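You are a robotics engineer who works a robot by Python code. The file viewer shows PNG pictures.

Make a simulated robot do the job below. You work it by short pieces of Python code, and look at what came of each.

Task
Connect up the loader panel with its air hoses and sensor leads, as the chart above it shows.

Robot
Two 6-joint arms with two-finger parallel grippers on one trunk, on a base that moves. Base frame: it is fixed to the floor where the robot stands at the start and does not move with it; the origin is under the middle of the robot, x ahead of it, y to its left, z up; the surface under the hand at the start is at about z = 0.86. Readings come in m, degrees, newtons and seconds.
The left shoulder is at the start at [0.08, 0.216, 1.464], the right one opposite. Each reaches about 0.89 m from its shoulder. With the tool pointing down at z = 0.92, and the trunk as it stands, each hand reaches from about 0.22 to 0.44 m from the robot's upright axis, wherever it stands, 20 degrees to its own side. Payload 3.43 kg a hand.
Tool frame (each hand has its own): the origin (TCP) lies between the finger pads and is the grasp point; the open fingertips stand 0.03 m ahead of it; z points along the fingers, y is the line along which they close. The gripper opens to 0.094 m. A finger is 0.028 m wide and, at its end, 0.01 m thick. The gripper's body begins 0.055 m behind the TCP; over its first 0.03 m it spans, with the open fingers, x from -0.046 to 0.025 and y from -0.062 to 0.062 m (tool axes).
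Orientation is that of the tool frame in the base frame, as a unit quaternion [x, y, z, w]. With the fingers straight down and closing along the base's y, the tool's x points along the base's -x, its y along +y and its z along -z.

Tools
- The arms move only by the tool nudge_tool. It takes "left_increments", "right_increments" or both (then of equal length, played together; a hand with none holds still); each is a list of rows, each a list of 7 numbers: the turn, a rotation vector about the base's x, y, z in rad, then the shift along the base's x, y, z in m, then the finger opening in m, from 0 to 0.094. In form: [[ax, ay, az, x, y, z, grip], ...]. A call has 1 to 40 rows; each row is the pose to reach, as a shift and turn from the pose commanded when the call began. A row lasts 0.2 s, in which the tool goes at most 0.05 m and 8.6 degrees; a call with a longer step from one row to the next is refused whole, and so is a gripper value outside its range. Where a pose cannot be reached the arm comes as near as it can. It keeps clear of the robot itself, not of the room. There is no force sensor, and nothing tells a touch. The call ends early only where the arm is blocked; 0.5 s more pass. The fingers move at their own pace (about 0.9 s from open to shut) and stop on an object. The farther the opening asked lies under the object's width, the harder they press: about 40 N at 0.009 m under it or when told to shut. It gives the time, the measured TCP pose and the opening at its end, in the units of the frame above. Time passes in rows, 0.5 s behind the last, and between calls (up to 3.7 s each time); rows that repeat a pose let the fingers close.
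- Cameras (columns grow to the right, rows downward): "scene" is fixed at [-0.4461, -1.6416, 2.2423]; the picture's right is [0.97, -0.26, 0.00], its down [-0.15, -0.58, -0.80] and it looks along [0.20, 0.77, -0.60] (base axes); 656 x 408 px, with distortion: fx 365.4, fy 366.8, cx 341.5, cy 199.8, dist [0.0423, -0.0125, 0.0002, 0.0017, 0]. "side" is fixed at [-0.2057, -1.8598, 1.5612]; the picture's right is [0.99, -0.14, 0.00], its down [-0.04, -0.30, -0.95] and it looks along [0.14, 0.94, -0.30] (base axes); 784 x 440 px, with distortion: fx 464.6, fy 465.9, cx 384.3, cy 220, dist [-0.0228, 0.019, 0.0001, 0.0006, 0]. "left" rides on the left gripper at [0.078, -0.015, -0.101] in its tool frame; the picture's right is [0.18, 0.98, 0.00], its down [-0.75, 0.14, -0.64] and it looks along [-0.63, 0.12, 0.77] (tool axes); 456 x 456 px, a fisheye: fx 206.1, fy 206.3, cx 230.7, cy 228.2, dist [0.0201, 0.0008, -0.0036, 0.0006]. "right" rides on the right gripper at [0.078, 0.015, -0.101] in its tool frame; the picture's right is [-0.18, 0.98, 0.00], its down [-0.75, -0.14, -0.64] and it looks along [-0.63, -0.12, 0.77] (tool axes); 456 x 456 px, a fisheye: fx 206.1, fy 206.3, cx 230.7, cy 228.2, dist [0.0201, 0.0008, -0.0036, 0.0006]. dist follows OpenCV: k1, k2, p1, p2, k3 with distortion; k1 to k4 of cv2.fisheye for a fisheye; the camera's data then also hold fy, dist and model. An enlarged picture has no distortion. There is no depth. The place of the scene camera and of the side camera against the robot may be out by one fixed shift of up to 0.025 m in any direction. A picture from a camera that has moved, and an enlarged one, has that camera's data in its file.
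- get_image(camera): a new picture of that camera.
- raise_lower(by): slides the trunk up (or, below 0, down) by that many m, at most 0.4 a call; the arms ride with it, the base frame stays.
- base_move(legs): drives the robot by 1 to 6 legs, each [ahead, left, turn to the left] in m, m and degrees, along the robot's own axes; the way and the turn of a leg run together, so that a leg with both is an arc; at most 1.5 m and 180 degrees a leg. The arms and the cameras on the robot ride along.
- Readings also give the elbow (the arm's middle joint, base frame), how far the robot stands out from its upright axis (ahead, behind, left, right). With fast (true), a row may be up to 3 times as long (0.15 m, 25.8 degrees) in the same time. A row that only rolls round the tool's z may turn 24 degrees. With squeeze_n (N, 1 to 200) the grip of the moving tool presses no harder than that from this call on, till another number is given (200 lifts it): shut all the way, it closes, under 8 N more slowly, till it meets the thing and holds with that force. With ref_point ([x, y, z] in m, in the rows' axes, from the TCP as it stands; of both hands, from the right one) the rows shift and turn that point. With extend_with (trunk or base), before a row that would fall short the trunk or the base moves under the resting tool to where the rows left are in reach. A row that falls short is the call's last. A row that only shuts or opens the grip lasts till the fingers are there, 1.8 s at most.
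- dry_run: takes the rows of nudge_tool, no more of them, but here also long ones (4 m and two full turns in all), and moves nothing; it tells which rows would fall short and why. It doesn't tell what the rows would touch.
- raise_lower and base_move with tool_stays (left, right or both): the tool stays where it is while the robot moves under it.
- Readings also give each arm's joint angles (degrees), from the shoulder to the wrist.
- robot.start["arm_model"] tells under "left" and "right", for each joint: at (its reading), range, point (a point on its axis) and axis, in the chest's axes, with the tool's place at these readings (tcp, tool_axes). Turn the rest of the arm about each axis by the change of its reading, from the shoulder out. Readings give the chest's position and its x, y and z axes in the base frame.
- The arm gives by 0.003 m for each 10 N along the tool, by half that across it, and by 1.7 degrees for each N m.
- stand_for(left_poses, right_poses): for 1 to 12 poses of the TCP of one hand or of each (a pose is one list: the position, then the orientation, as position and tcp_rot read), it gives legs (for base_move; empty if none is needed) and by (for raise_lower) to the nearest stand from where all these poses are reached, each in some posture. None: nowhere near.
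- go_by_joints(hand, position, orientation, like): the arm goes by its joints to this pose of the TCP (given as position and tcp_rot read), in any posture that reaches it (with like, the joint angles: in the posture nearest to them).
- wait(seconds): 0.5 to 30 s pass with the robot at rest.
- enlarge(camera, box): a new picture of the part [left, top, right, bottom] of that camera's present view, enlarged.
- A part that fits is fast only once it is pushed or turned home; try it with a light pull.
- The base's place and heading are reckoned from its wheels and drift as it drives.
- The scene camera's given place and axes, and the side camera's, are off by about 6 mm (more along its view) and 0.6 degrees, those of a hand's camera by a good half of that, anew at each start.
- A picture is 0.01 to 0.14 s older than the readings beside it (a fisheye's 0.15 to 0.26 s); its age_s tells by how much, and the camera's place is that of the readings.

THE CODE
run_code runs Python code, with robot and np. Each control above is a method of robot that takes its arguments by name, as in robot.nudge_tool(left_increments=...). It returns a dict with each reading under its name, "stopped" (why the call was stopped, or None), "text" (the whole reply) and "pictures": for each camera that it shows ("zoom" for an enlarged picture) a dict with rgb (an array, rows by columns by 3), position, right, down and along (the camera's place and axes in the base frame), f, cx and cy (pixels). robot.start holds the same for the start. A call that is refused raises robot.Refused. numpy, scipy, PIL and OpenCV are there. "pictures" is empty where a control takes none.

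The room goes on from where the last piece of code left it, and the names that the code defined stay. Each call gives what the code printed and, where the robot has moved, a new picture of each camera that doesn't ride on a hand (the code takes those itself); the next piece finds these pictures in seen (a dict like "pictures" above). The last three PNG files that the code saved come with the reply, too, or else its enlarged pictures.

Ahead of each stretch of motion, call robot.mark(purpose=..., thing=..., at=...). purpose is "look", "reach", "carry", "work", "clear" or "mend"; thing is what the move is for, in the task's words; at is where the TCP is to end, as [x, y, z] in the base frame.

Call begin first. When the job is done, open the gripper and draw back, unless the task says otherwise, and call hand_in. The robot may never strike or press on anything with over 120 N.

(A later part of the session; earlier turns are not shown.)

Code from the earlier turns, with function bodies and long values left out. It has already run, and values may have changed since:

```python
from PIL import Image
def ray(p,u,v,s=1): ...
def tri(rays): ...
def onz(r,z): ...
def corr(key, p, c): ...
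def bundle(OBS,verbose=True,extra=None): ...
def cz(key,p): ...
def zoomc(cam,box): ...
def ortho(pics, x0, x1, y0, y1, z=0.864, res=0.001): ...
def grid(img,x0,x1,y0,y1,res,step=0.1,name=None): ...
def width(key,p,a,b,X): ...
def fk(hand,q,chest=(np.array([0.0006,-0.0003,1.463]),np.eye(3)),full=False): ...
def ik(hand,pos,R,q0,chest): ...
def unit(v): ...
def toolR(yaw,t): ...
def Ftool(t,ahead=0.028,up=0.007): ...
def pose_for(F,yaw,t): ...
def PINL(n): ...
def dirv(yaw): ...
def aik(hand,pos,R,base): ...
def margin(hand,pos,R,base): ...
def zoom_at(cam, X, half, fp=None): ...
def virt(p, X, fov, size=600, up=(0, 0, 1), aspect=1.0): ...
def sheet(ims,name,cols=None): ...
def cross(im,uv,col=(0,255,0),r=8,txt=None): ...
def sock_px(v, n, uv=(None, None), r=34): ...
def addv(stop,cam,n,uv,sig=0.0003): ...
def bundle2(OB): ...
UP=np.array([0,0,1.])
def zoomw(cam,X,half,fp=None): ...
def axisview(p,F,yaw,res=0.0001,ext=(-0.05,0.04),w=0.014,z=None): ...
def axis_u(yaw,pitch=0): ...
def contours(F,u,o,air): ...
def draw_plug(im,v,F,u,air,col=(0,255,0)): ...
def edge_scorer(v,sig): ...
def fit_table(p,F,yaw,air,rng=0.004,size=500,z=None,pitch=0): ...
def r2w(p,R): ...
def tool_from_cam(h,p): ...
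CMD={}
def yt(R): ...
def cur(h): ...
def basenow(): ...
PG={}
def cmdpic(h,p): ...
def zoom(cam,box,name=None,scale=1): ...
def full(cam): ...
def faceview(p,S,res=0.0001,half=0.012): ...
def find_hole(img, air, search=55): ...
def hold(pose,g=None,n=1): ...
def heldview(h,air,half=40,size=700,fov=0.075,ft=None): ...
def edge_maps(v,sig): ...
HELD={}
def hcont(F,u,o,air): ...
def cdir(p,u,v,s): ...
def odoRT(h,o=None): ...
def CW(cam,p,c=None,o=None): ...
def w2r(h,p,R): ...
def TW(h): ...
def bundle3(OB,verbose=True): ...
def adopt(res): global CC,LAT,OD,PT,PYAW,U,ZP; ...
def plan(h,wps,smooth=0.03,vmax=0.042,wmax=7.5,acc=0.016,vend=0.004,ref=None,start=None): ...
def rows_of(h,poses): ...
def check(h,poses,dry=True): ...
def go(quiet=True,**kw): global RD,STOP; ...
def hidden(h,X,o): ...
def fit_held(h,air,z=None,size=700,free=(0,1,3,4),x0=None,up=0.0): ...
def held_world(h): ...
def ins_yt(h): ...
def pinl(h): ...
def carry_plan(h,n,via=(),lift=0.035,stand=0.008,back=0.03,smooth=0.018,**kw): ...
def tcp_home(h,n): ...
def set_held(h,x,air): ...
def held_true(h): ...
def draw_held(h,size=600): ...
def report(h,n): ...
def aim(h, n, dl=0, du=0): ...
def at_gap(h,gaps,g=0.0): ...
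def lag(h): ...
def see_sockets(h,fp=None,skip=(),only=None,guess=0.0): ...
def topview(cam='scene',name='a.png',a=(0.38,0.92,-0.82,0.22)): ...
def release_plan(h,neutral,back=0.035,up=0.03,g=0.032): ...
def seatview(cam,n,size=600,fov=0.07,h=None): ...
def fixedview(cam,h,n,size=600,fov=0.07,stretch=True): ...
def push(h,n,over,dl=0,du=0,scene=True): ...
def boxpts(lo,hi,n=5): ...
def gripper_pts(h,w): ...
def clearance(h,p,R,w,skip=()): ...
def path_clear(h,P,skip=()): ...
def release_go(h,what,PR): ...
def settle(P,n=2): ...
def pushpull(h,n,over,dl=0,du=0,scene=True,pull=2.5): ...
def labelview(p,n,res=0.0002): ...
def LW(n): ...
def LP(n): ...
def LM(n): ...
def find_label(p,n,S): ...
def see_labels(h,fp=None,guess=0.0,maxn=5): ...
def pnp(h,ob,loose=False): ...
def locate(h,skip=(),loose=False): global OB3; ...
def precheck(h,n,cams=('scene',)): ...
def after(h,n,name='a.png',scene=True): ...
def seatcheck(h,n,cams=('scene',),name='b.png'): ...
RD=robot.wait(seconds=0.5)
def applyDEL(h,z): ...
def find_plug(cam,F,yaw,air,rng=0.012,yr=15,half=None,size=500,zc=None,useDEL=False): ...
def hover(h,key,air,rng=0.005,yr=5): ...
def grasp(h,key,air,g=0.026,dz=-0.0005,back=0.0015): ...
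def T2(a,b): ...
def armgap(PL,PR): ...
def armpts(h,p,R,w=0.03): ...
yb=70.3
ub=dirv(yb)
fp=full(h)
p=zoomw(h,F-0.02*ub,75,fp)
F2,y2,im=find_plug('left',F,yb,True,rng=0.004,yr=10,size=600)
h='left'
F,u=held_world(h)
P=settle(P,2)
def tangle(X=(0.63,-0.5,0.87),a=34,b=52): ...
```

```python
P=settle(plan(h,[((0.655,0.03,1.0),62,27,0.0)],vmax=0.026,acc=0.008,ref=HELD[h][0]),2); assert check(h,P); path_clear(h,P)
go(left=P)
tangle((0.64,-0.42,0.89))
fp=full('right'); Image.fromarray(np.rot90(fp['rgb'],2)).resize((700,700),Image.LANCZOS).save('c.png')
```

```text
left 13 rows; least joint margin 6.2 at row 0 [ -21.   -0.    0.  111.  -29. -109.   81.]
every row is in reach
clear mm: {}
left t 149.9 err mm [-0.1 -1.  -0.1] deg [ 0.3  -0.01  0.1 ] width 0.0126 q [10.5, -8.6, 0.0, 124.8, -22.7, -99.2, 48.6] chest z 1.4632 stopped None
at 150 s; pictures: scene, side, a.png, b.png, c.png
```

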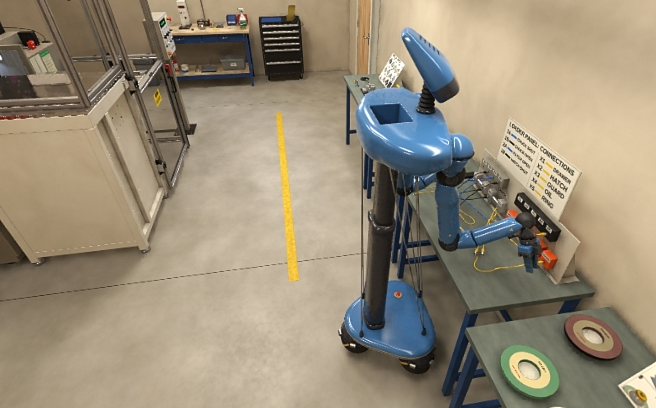

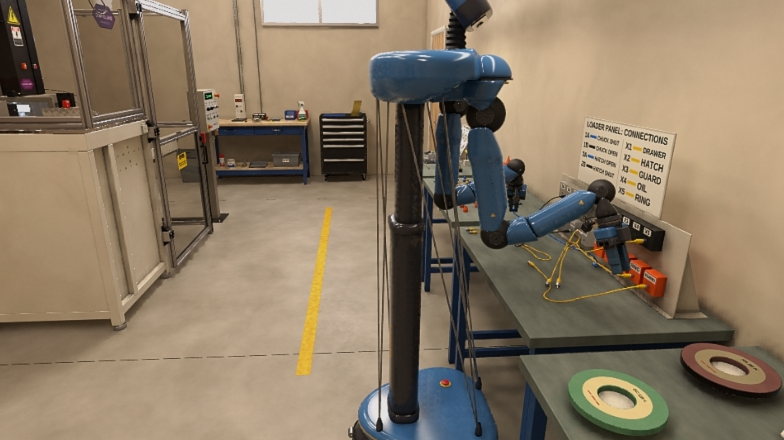

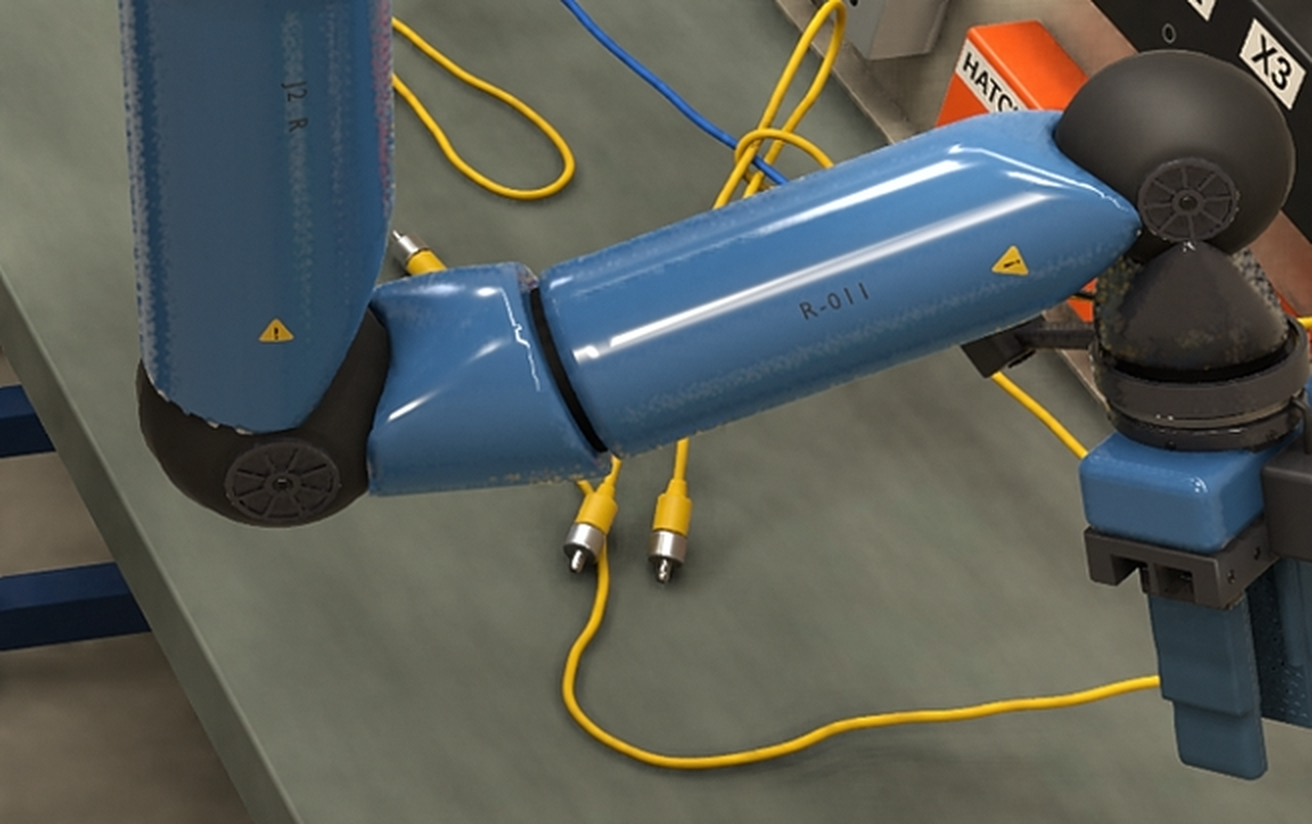

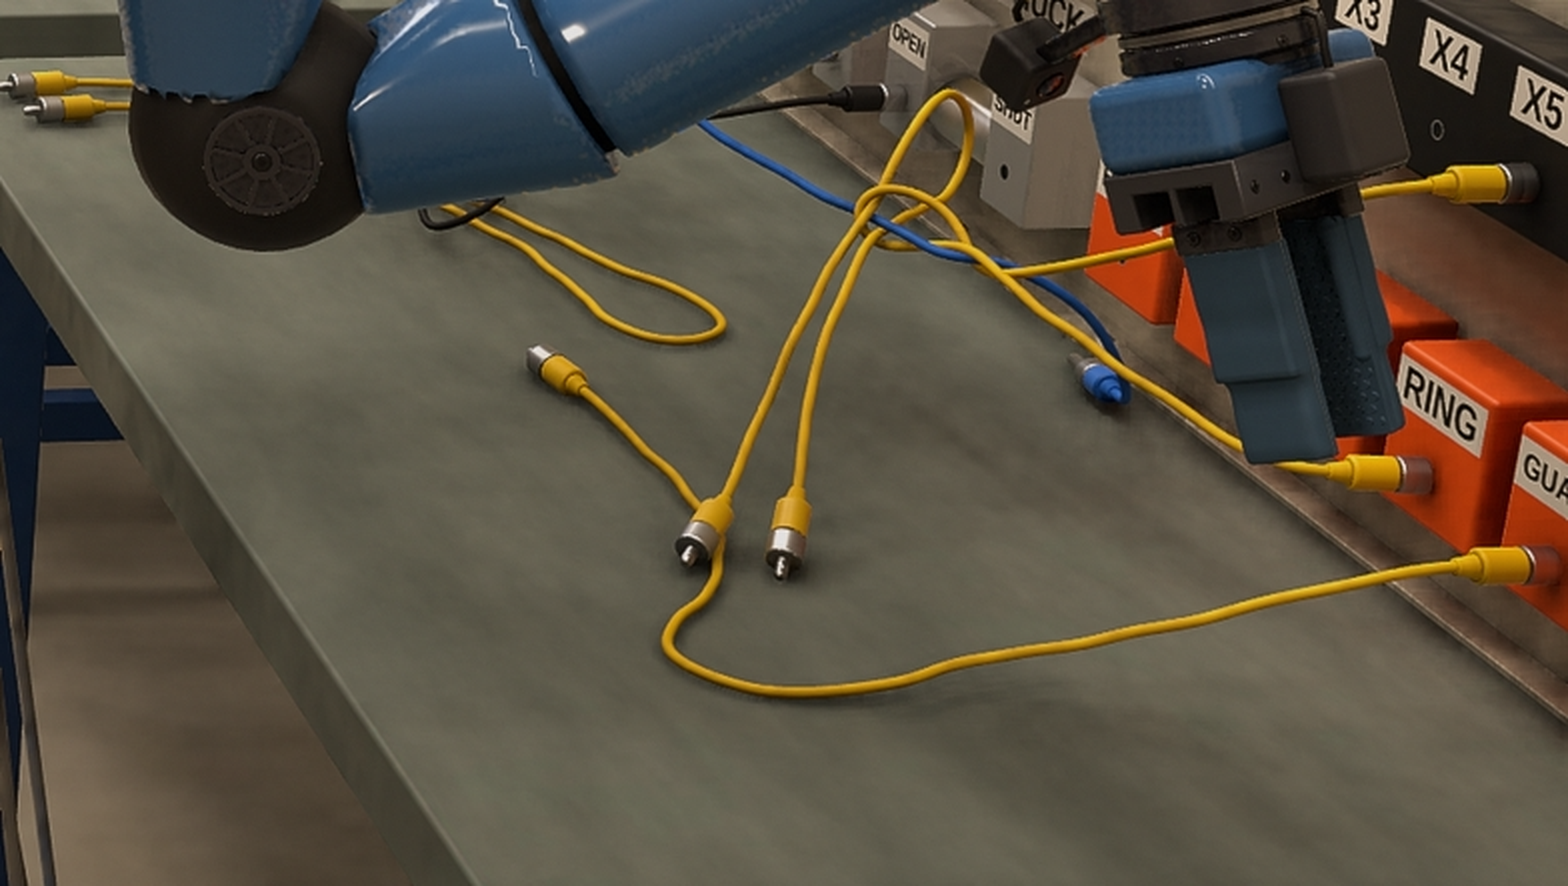

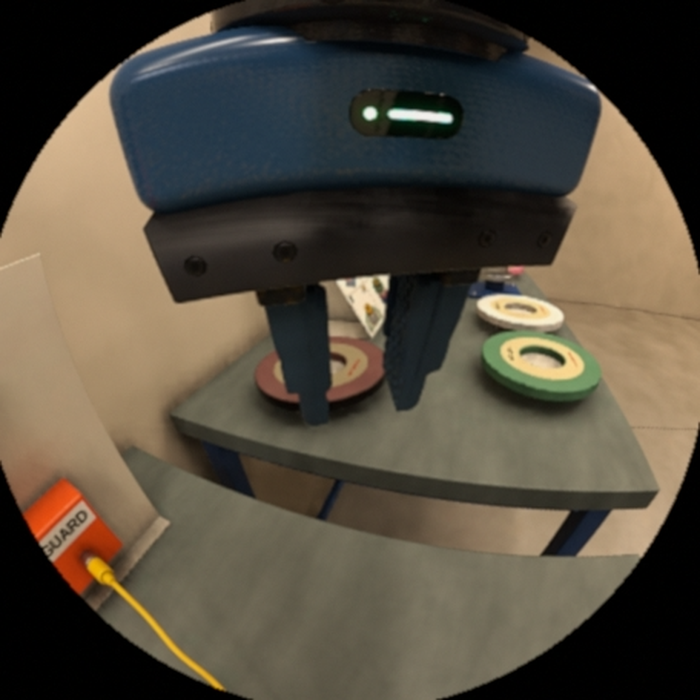

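```python
Image.fromarray(zoomw('side',np.array((0.72,-0.38,0.93)),22)['rgb']).resize((1400,790),Image.LANCZOS).save('a.png')
Image.fromarray(zoomw('scene',np.array((0.72,-0.36,0.93)),14)['rgb']).resize((1200,750),Image.LANCZOS).save('b.png')
fit_held('left',True,x0=[2.5,-0.15,-0.3,0,0.6],free=(0,1,3,4),size=600).save('c.png')
```

```text
held left along,left,up mm, yaw,pitch deg [ 1.7  -0.3  -0.3  -0.89  5.17] score 2.141
at 150 s; pictures: a.png, b.png, c.png
```

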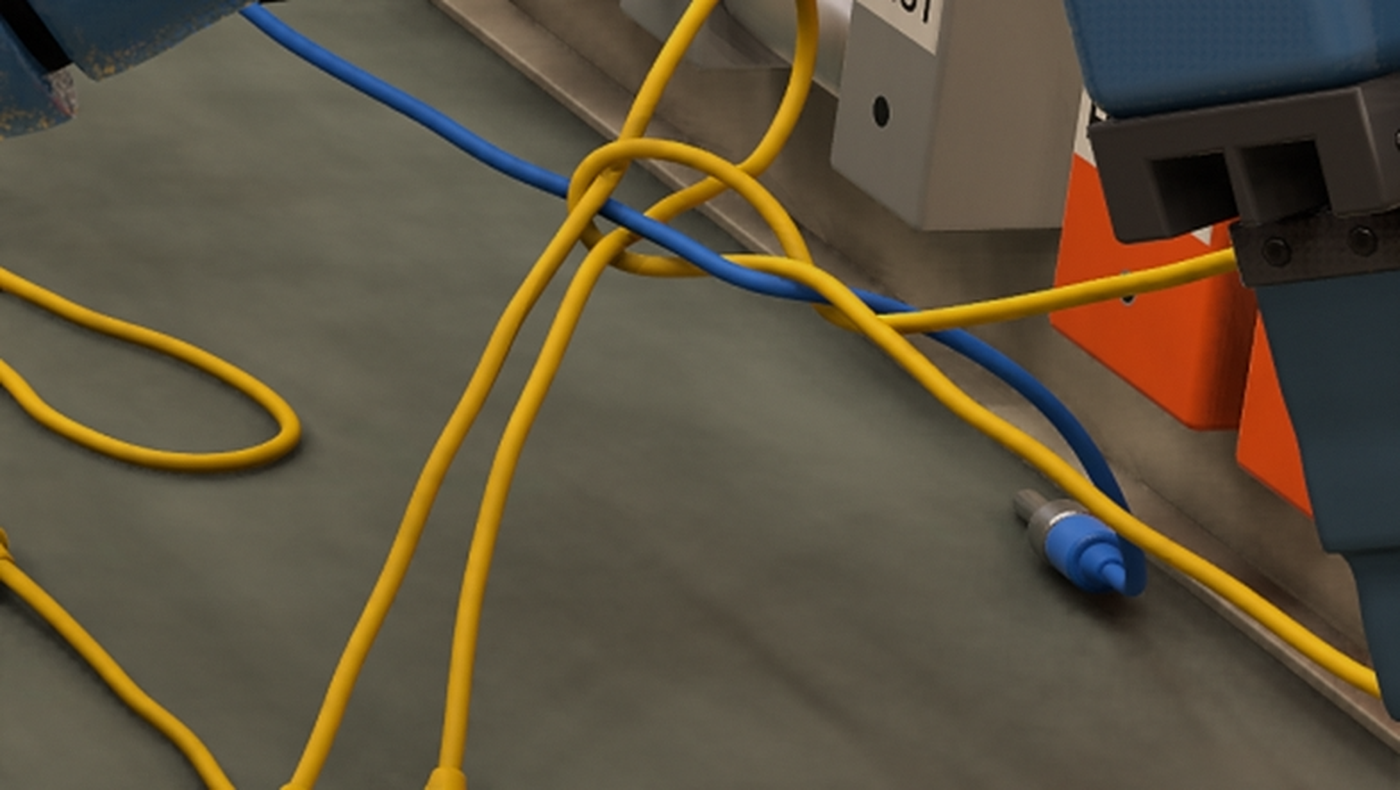

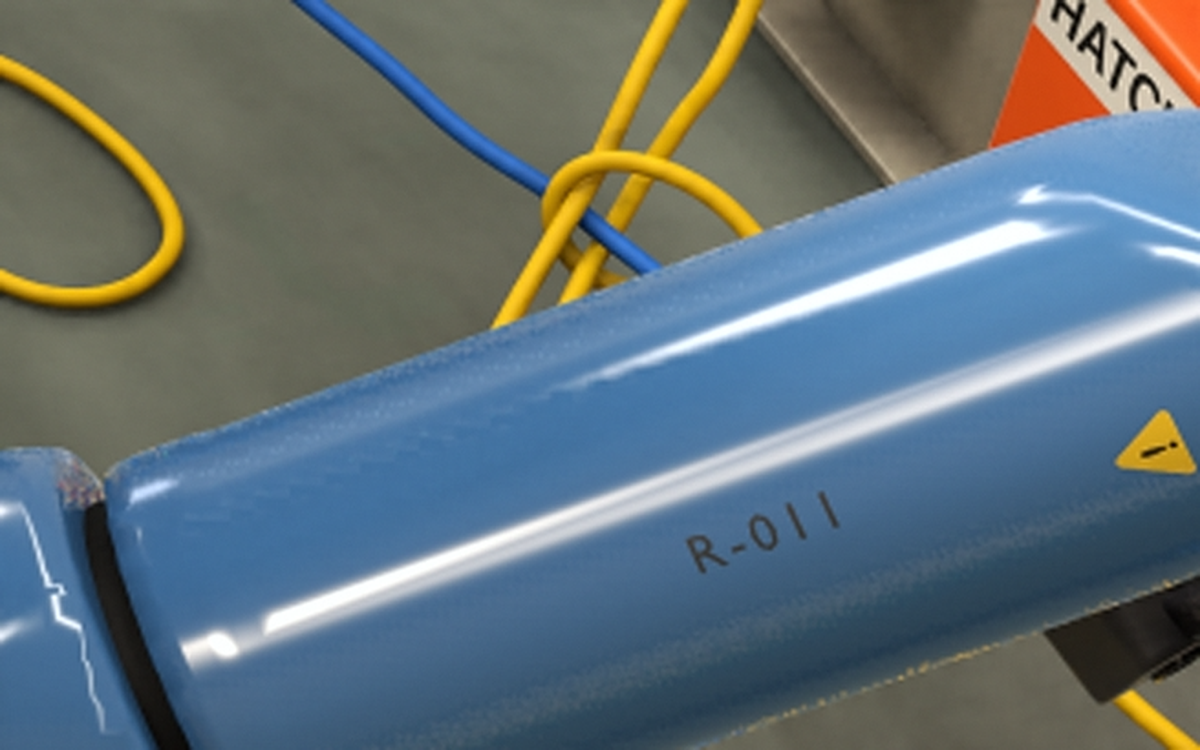

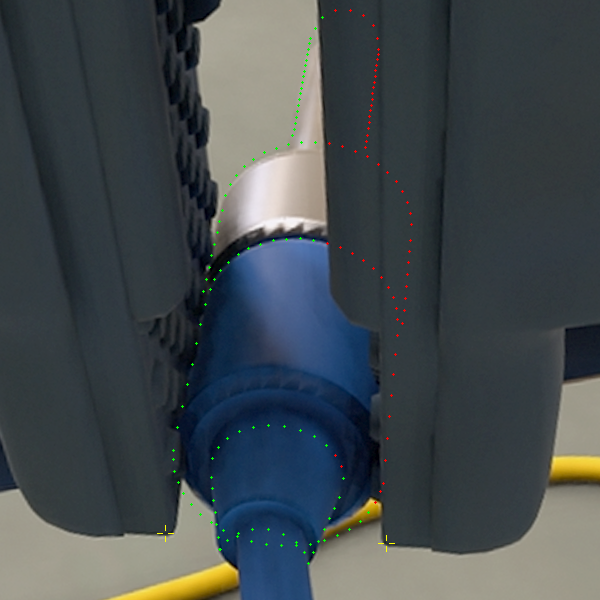

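```python
P=settle(plan(h,[((0.635,0.14,1.0),60,27,0.0)],vmax=0.022,acc=0.008,ref=HELD[h][0]),2); assert check(h,P,dry=False) is None; path_clear(h,P)
go(left=P)
Image.fromarray(zoomw('side',np.array((0.70,-0.38,0.93)),34)['rgb']).resize((1400,790),Image.LANCZOS).save('a.png')
Image.fromarray(zoomw('scene',np.array((0.70,-0.32,0.93)),18)['rgb']).resize((1200,750),Image.LANCZOS).save('b.png')
```

```text
left 10 rows; least joint margin 15.9 at row 0 [ 12.  -9.   0. 125. -22. -99.  47.]
clear mm: {}
left t 152.3 err mm [-0.7  0.  -0. ] deg [0.13 0.29 0.29] width 0.0126 q [33.7, -6.3, 0.0, 122.4, -13.6, -92.6, 27.2] chest z 1.4632 stopped None
at 153 s; pictures: scene, side, a.png, b.png
```

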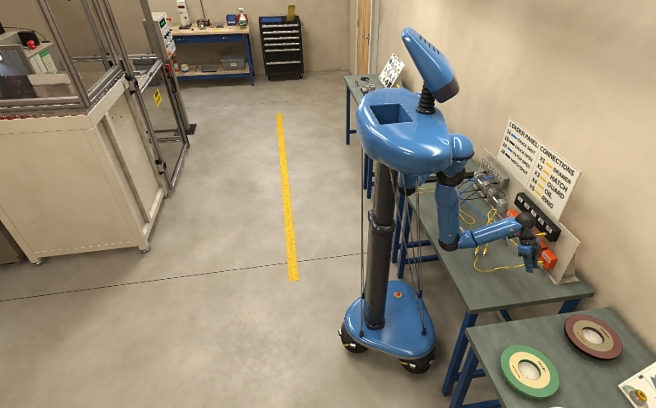

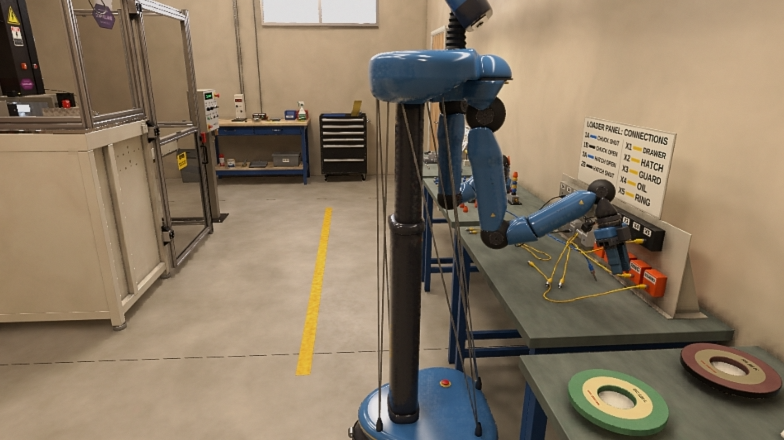

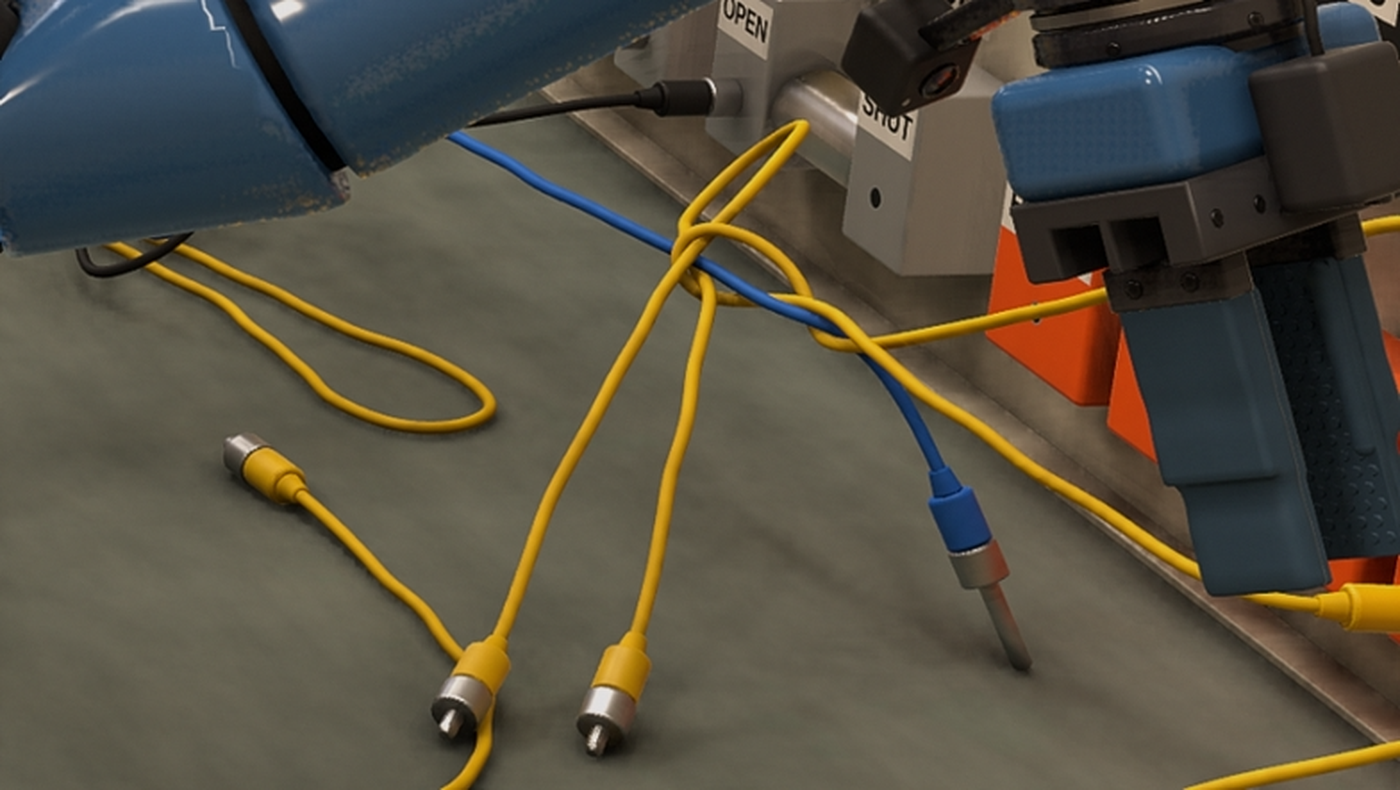

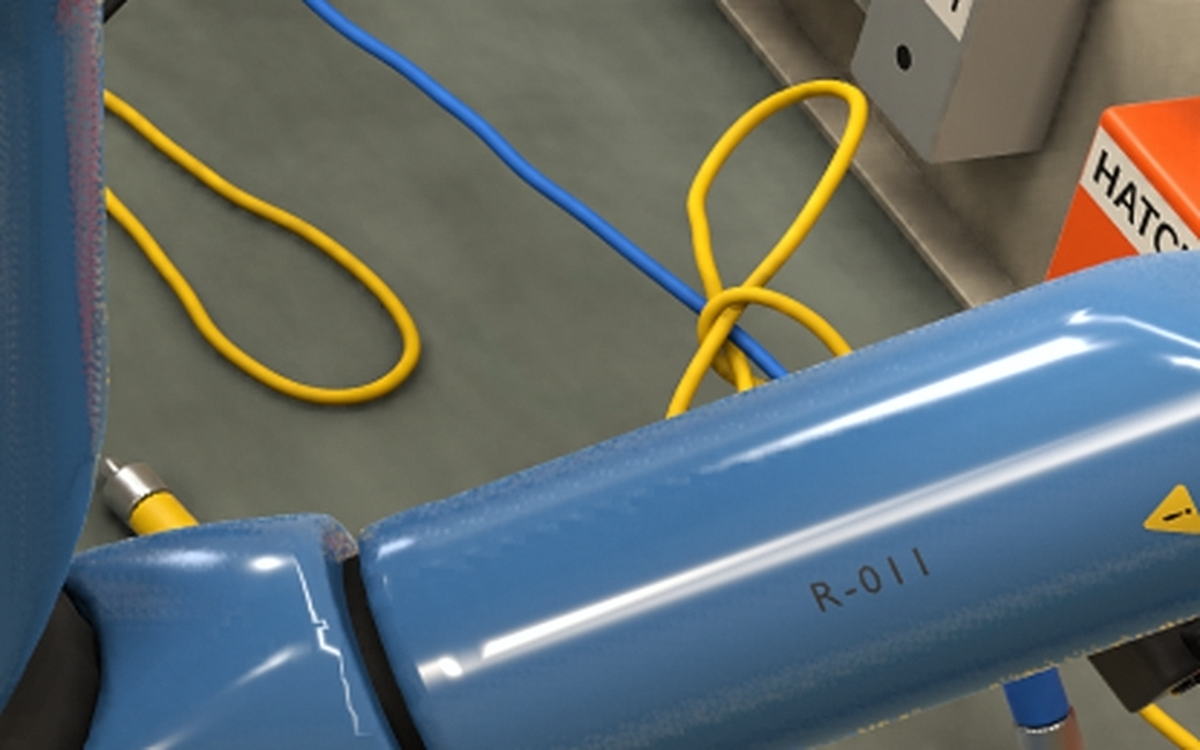

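```python
P=settle(plan(h,[((0.62,0.228,1.0),60,27,0.0)],vmax=0.016,acc=0.008,ref=HELD[h][0]),2); check(h,P,dry=False)
go(left=P)
Image.fromarray(zoomw('side',np.array((0.70,-0.38,0.93)),34)['rgb']).resize((1400,790),Image.LANCZOS).save('a.png')
Image.fromarray(zoomw('scene',np.array((0.70,-0.32,0.93)),18)['rgb']).resize((1200,750),Image.LANCZOS).save('b.png')
```

```text
left 10 rows; least joint margin 22.7 at row 0 [ 35.  -6.   0. 123. -13. -92.  26.]
left t 154.6 err mm [ 1.  -1.4 -1.1] deg [-0.19  0.36  0.37] width 0.0126 q [47.9, 0.0, 0.0, 115.7, -7.5, -90.0, 14.7] chest z 1.4636 stopped None
at 155 s; pictures: scene, side, a.png, b.png
```

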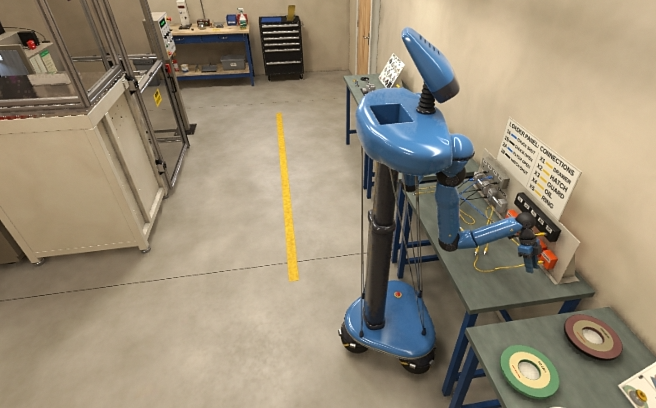

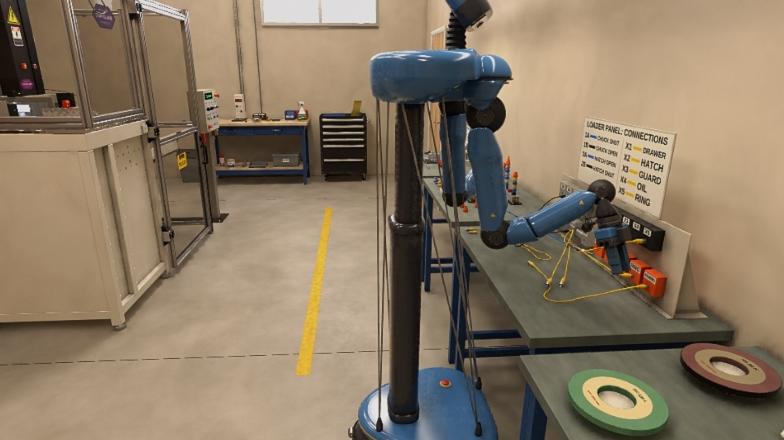

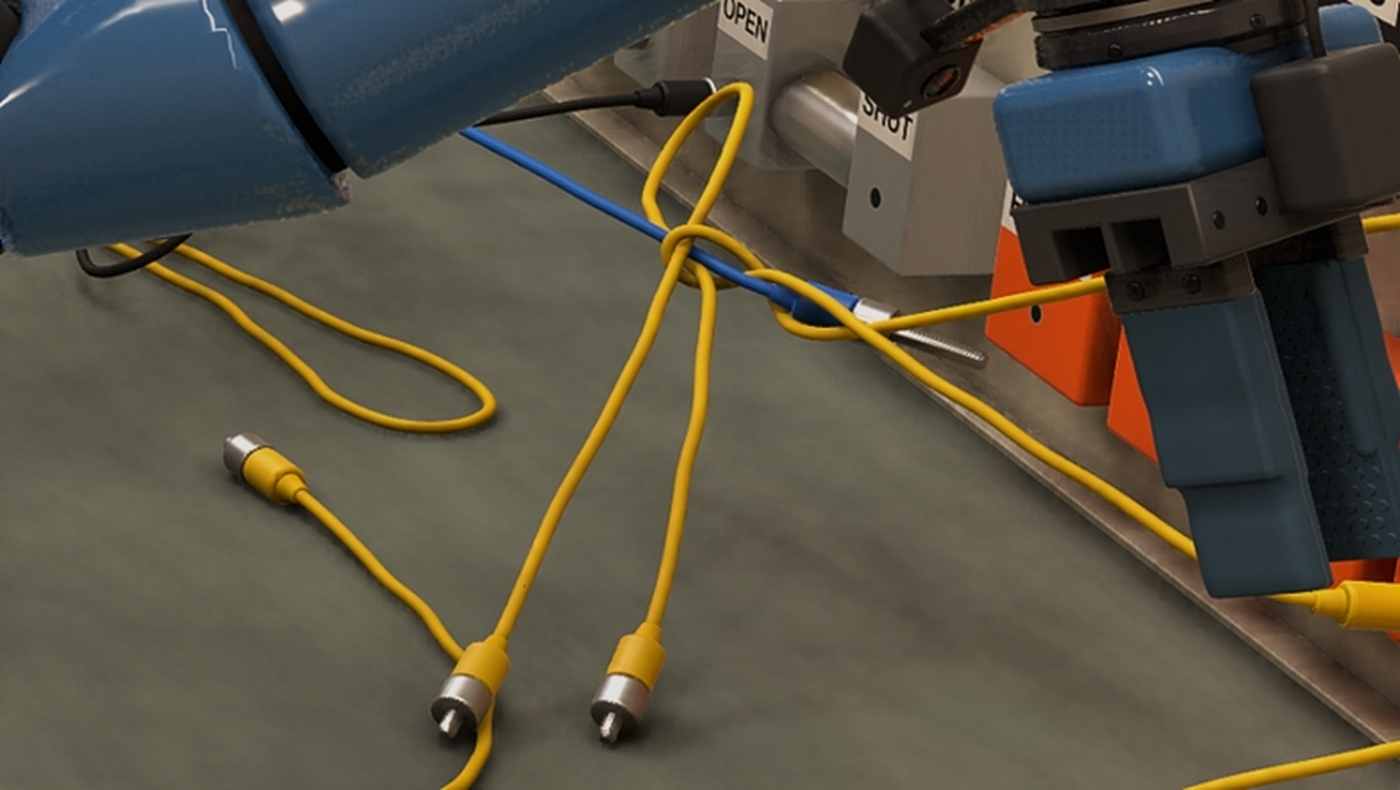

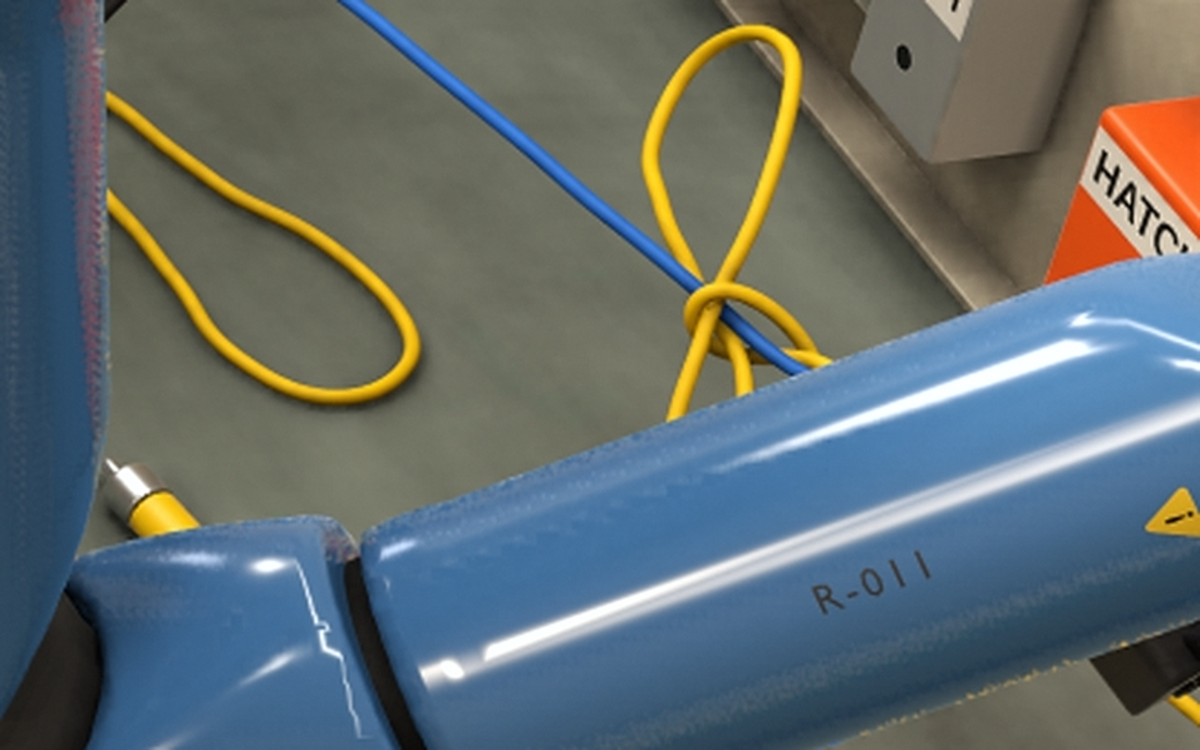

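```python
pd=zoomw('side',np.array((0.735,-0.375,0.945)),13); Image.fromarray(pd['rgb']).resize((1568,886),Image.LANCZOS).save('a.png')
print(RD['left_position'],CMD['left'][0])
```

```text
[0.6048, 0.2004, 1.0225] [0.6038 0.2018 1.0236]
at 155 s; pictures: a.png
```

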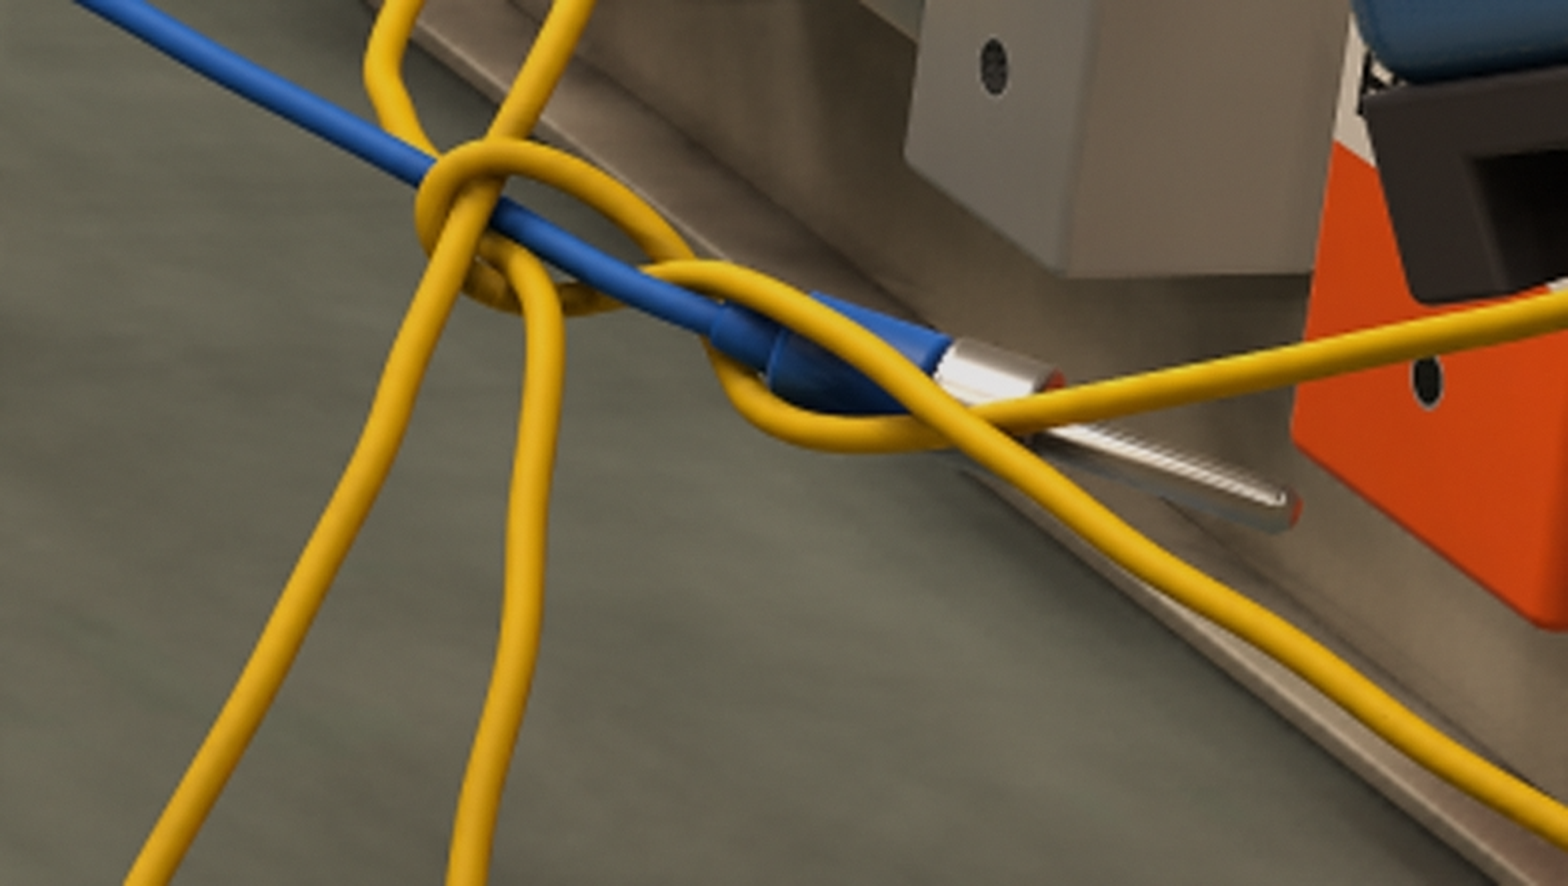

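```python
P=settle(plan(h,[((0.616,0.248,1.0),60,27,0.0)],vmax=0.007,acc=0.008,ref=HELD[h][0]),2)
go(left=P)
pd=zoomw('side',np.array((0.73,-0.365,0.945)),18); Image.fromarray(pd['rgb']).resize((1400,790),Image.LANCZOS).save('a.png')
```

```text
left t 156.1 err mm [ 1.5 -5.1 -1.5] deg [-0.32  0.19  0.15] width 0.0126 q [50.6, 1.6, 0.0, 113.9, -6.1, -89.6, 12.5] chest z 1.4634 stopped None
at 157 s; pictures: scene, side, a.png
```

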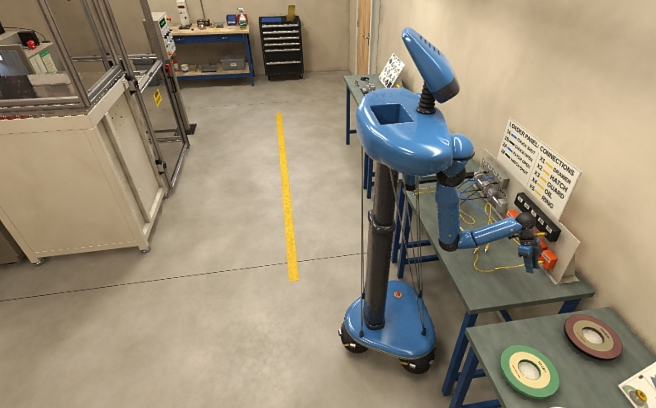

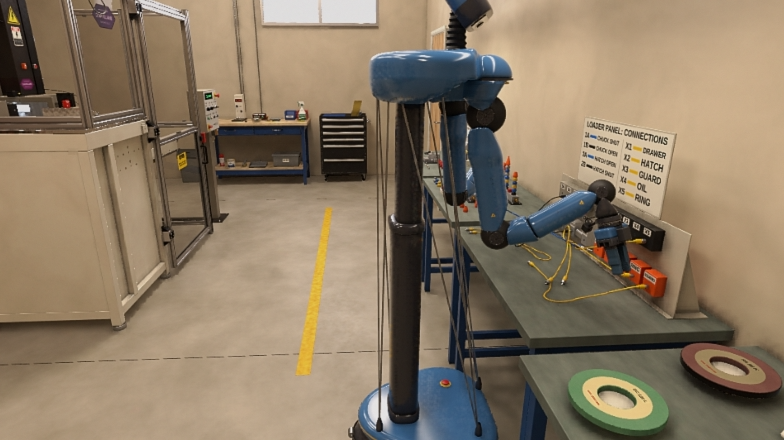

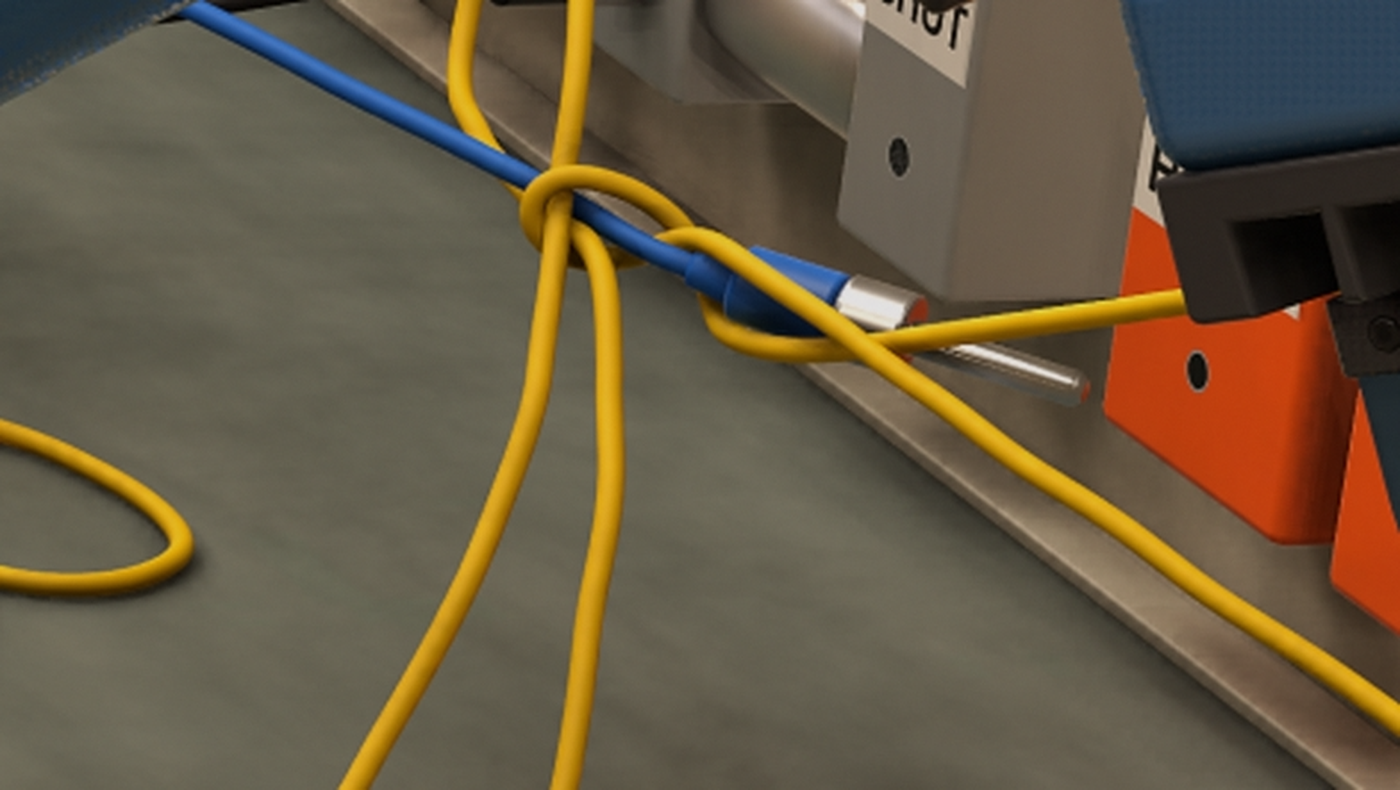

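```python
P=settle(plan(h,[((0.637,0.14,0.995),60,27,0.0)],vmax=0.025,acc=0.01,ref=HELD[h][0]),3)
robot.mark(purpose='mend',thing='blue air hose caught in the X5-RING lead: give slack',at=P[-1][0].tolist())
go(left=P)
pd=zoomw('side',np.array((0.72,-0.42,0.93)),30); Image.fromarray(pd['rgb']).resize((1568,886),Image.LANCZOS).save('a.png')
Image.fromarray(zoomw('scene',np.array((0.70,-0.40,0.93)),24)['rgb']).resize((1200,750),Image.LANCZOS).save('b.png')
fit_held('left',True,x0=[2.5,-0.15,-0.3,0,0.6],free=(0,1),size=600).save('c.png')
```

```text
left t 158.6 err mm [-0.1  0.2 -1.2] deg [0.14 0.33 0.14] width 0.0126 q [33.3, -6.4, 0.0, 121.5, -13.9, -91.6, 27.7] chest z 1.4631 stopped None
held left along,left,up mm, yaw,pitch deg [ 1.91  0.13 -0.3   0.    0.6 ] score 2.112
at 159 s; pictures: scene, side, a.png, b.png, c.png
```

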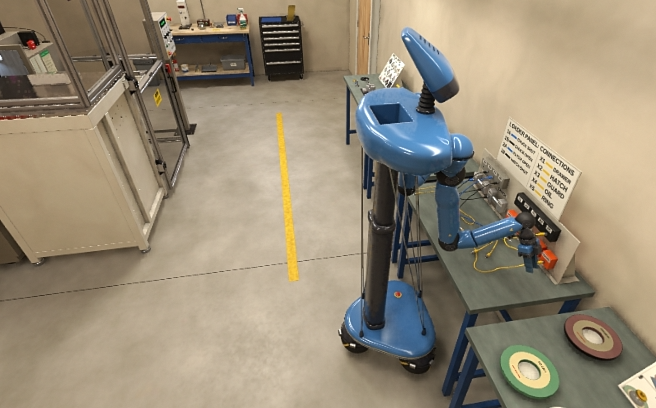

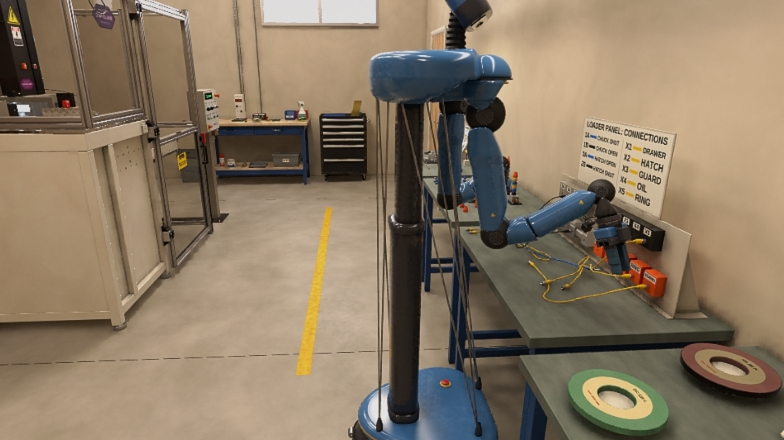

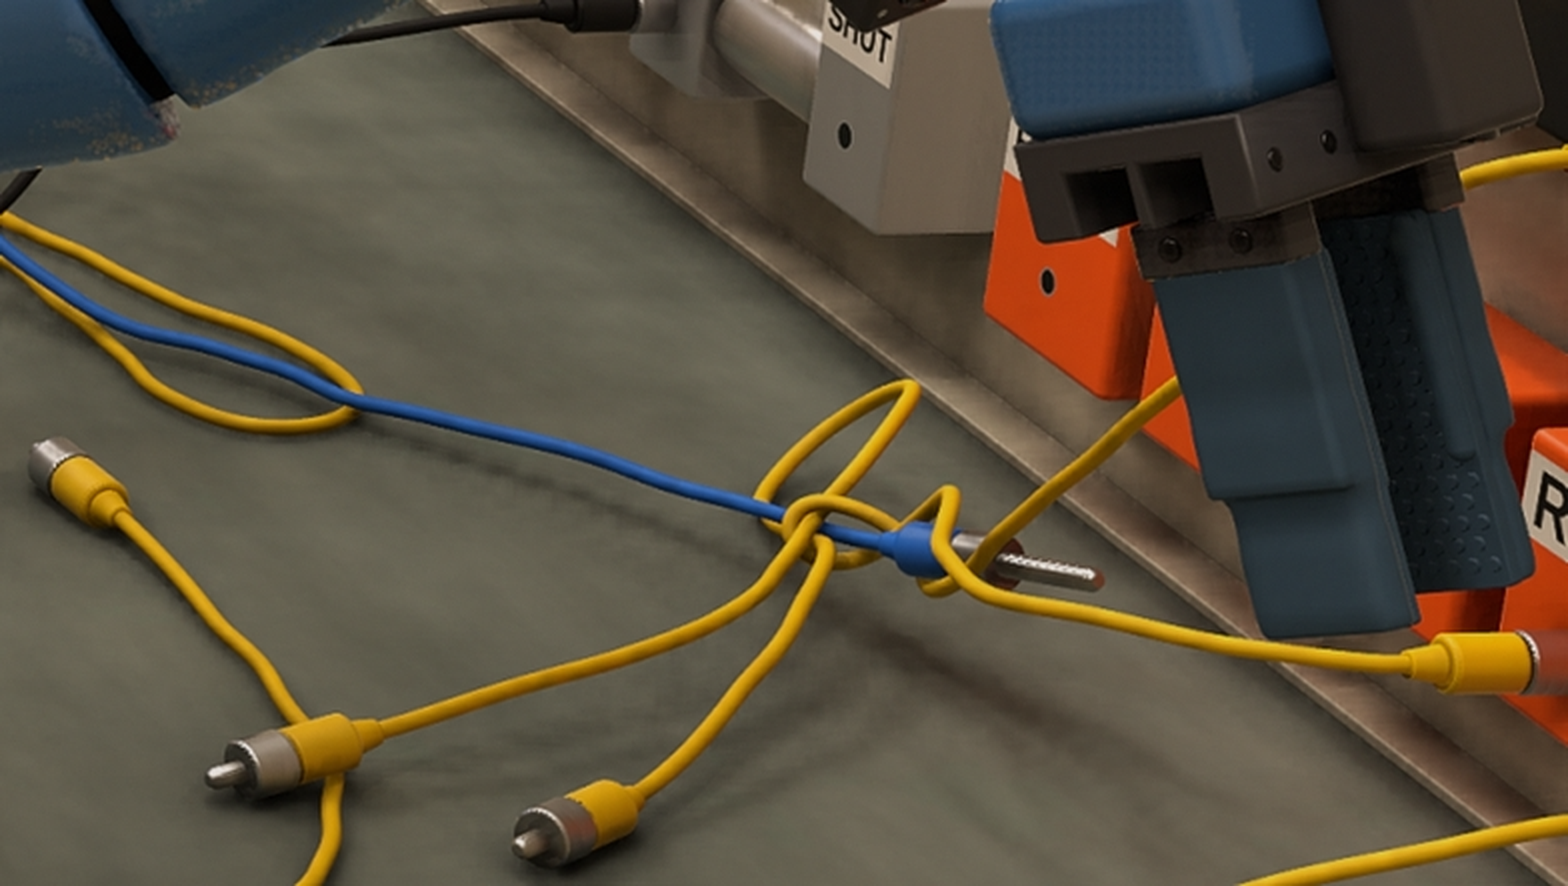

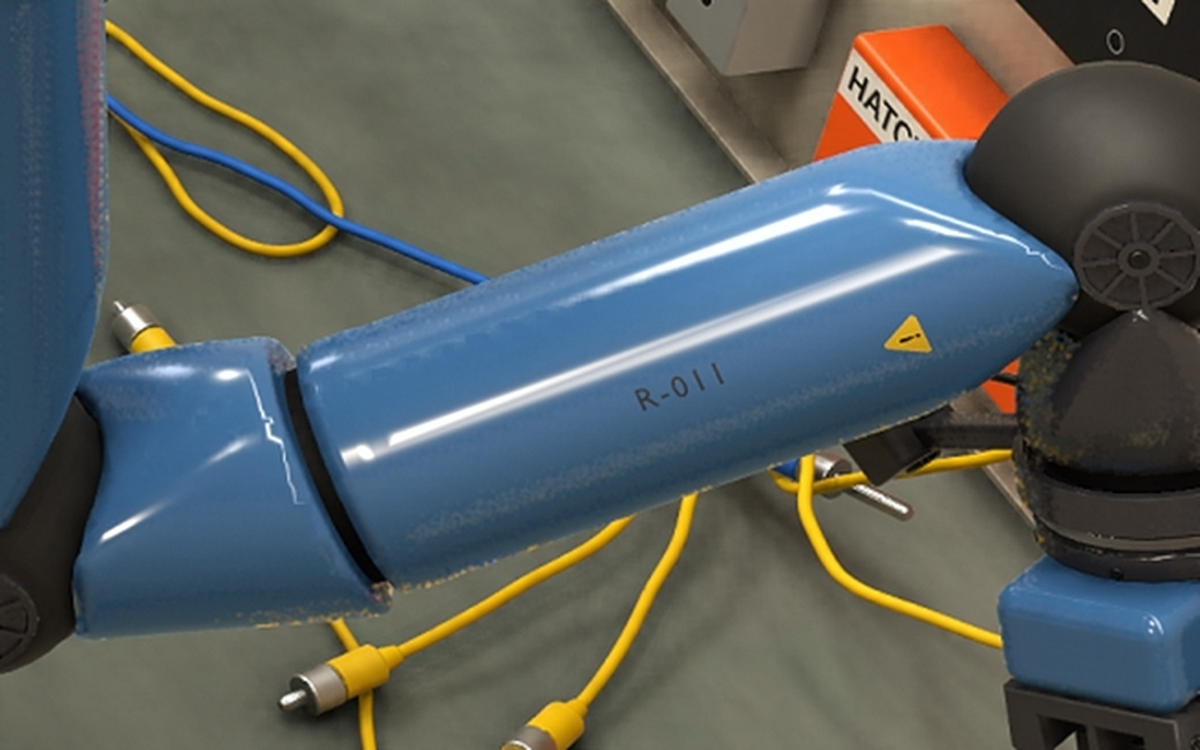

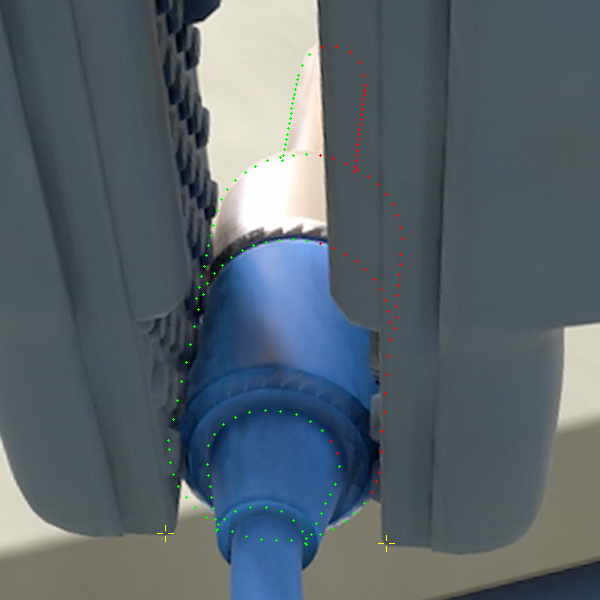

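```python
X=onz(ray(pd,930*784/1568,550*443/886),0.915); print(X)
pz=zoomw('side',X,9); Image.fromarray(pz['rgb']).resize((1568,886),Image.LANCZOS).save('a.png')
pz2=zoomw('scene',X,9); Image.fromarray(pz2['rgb']).resize((1200,750),Image.LANCZOS).save('b.png')
```

```text
[ 0.7394 -0.4585  0.915 ]
at 159 s; pictures: a.png, b.png
```

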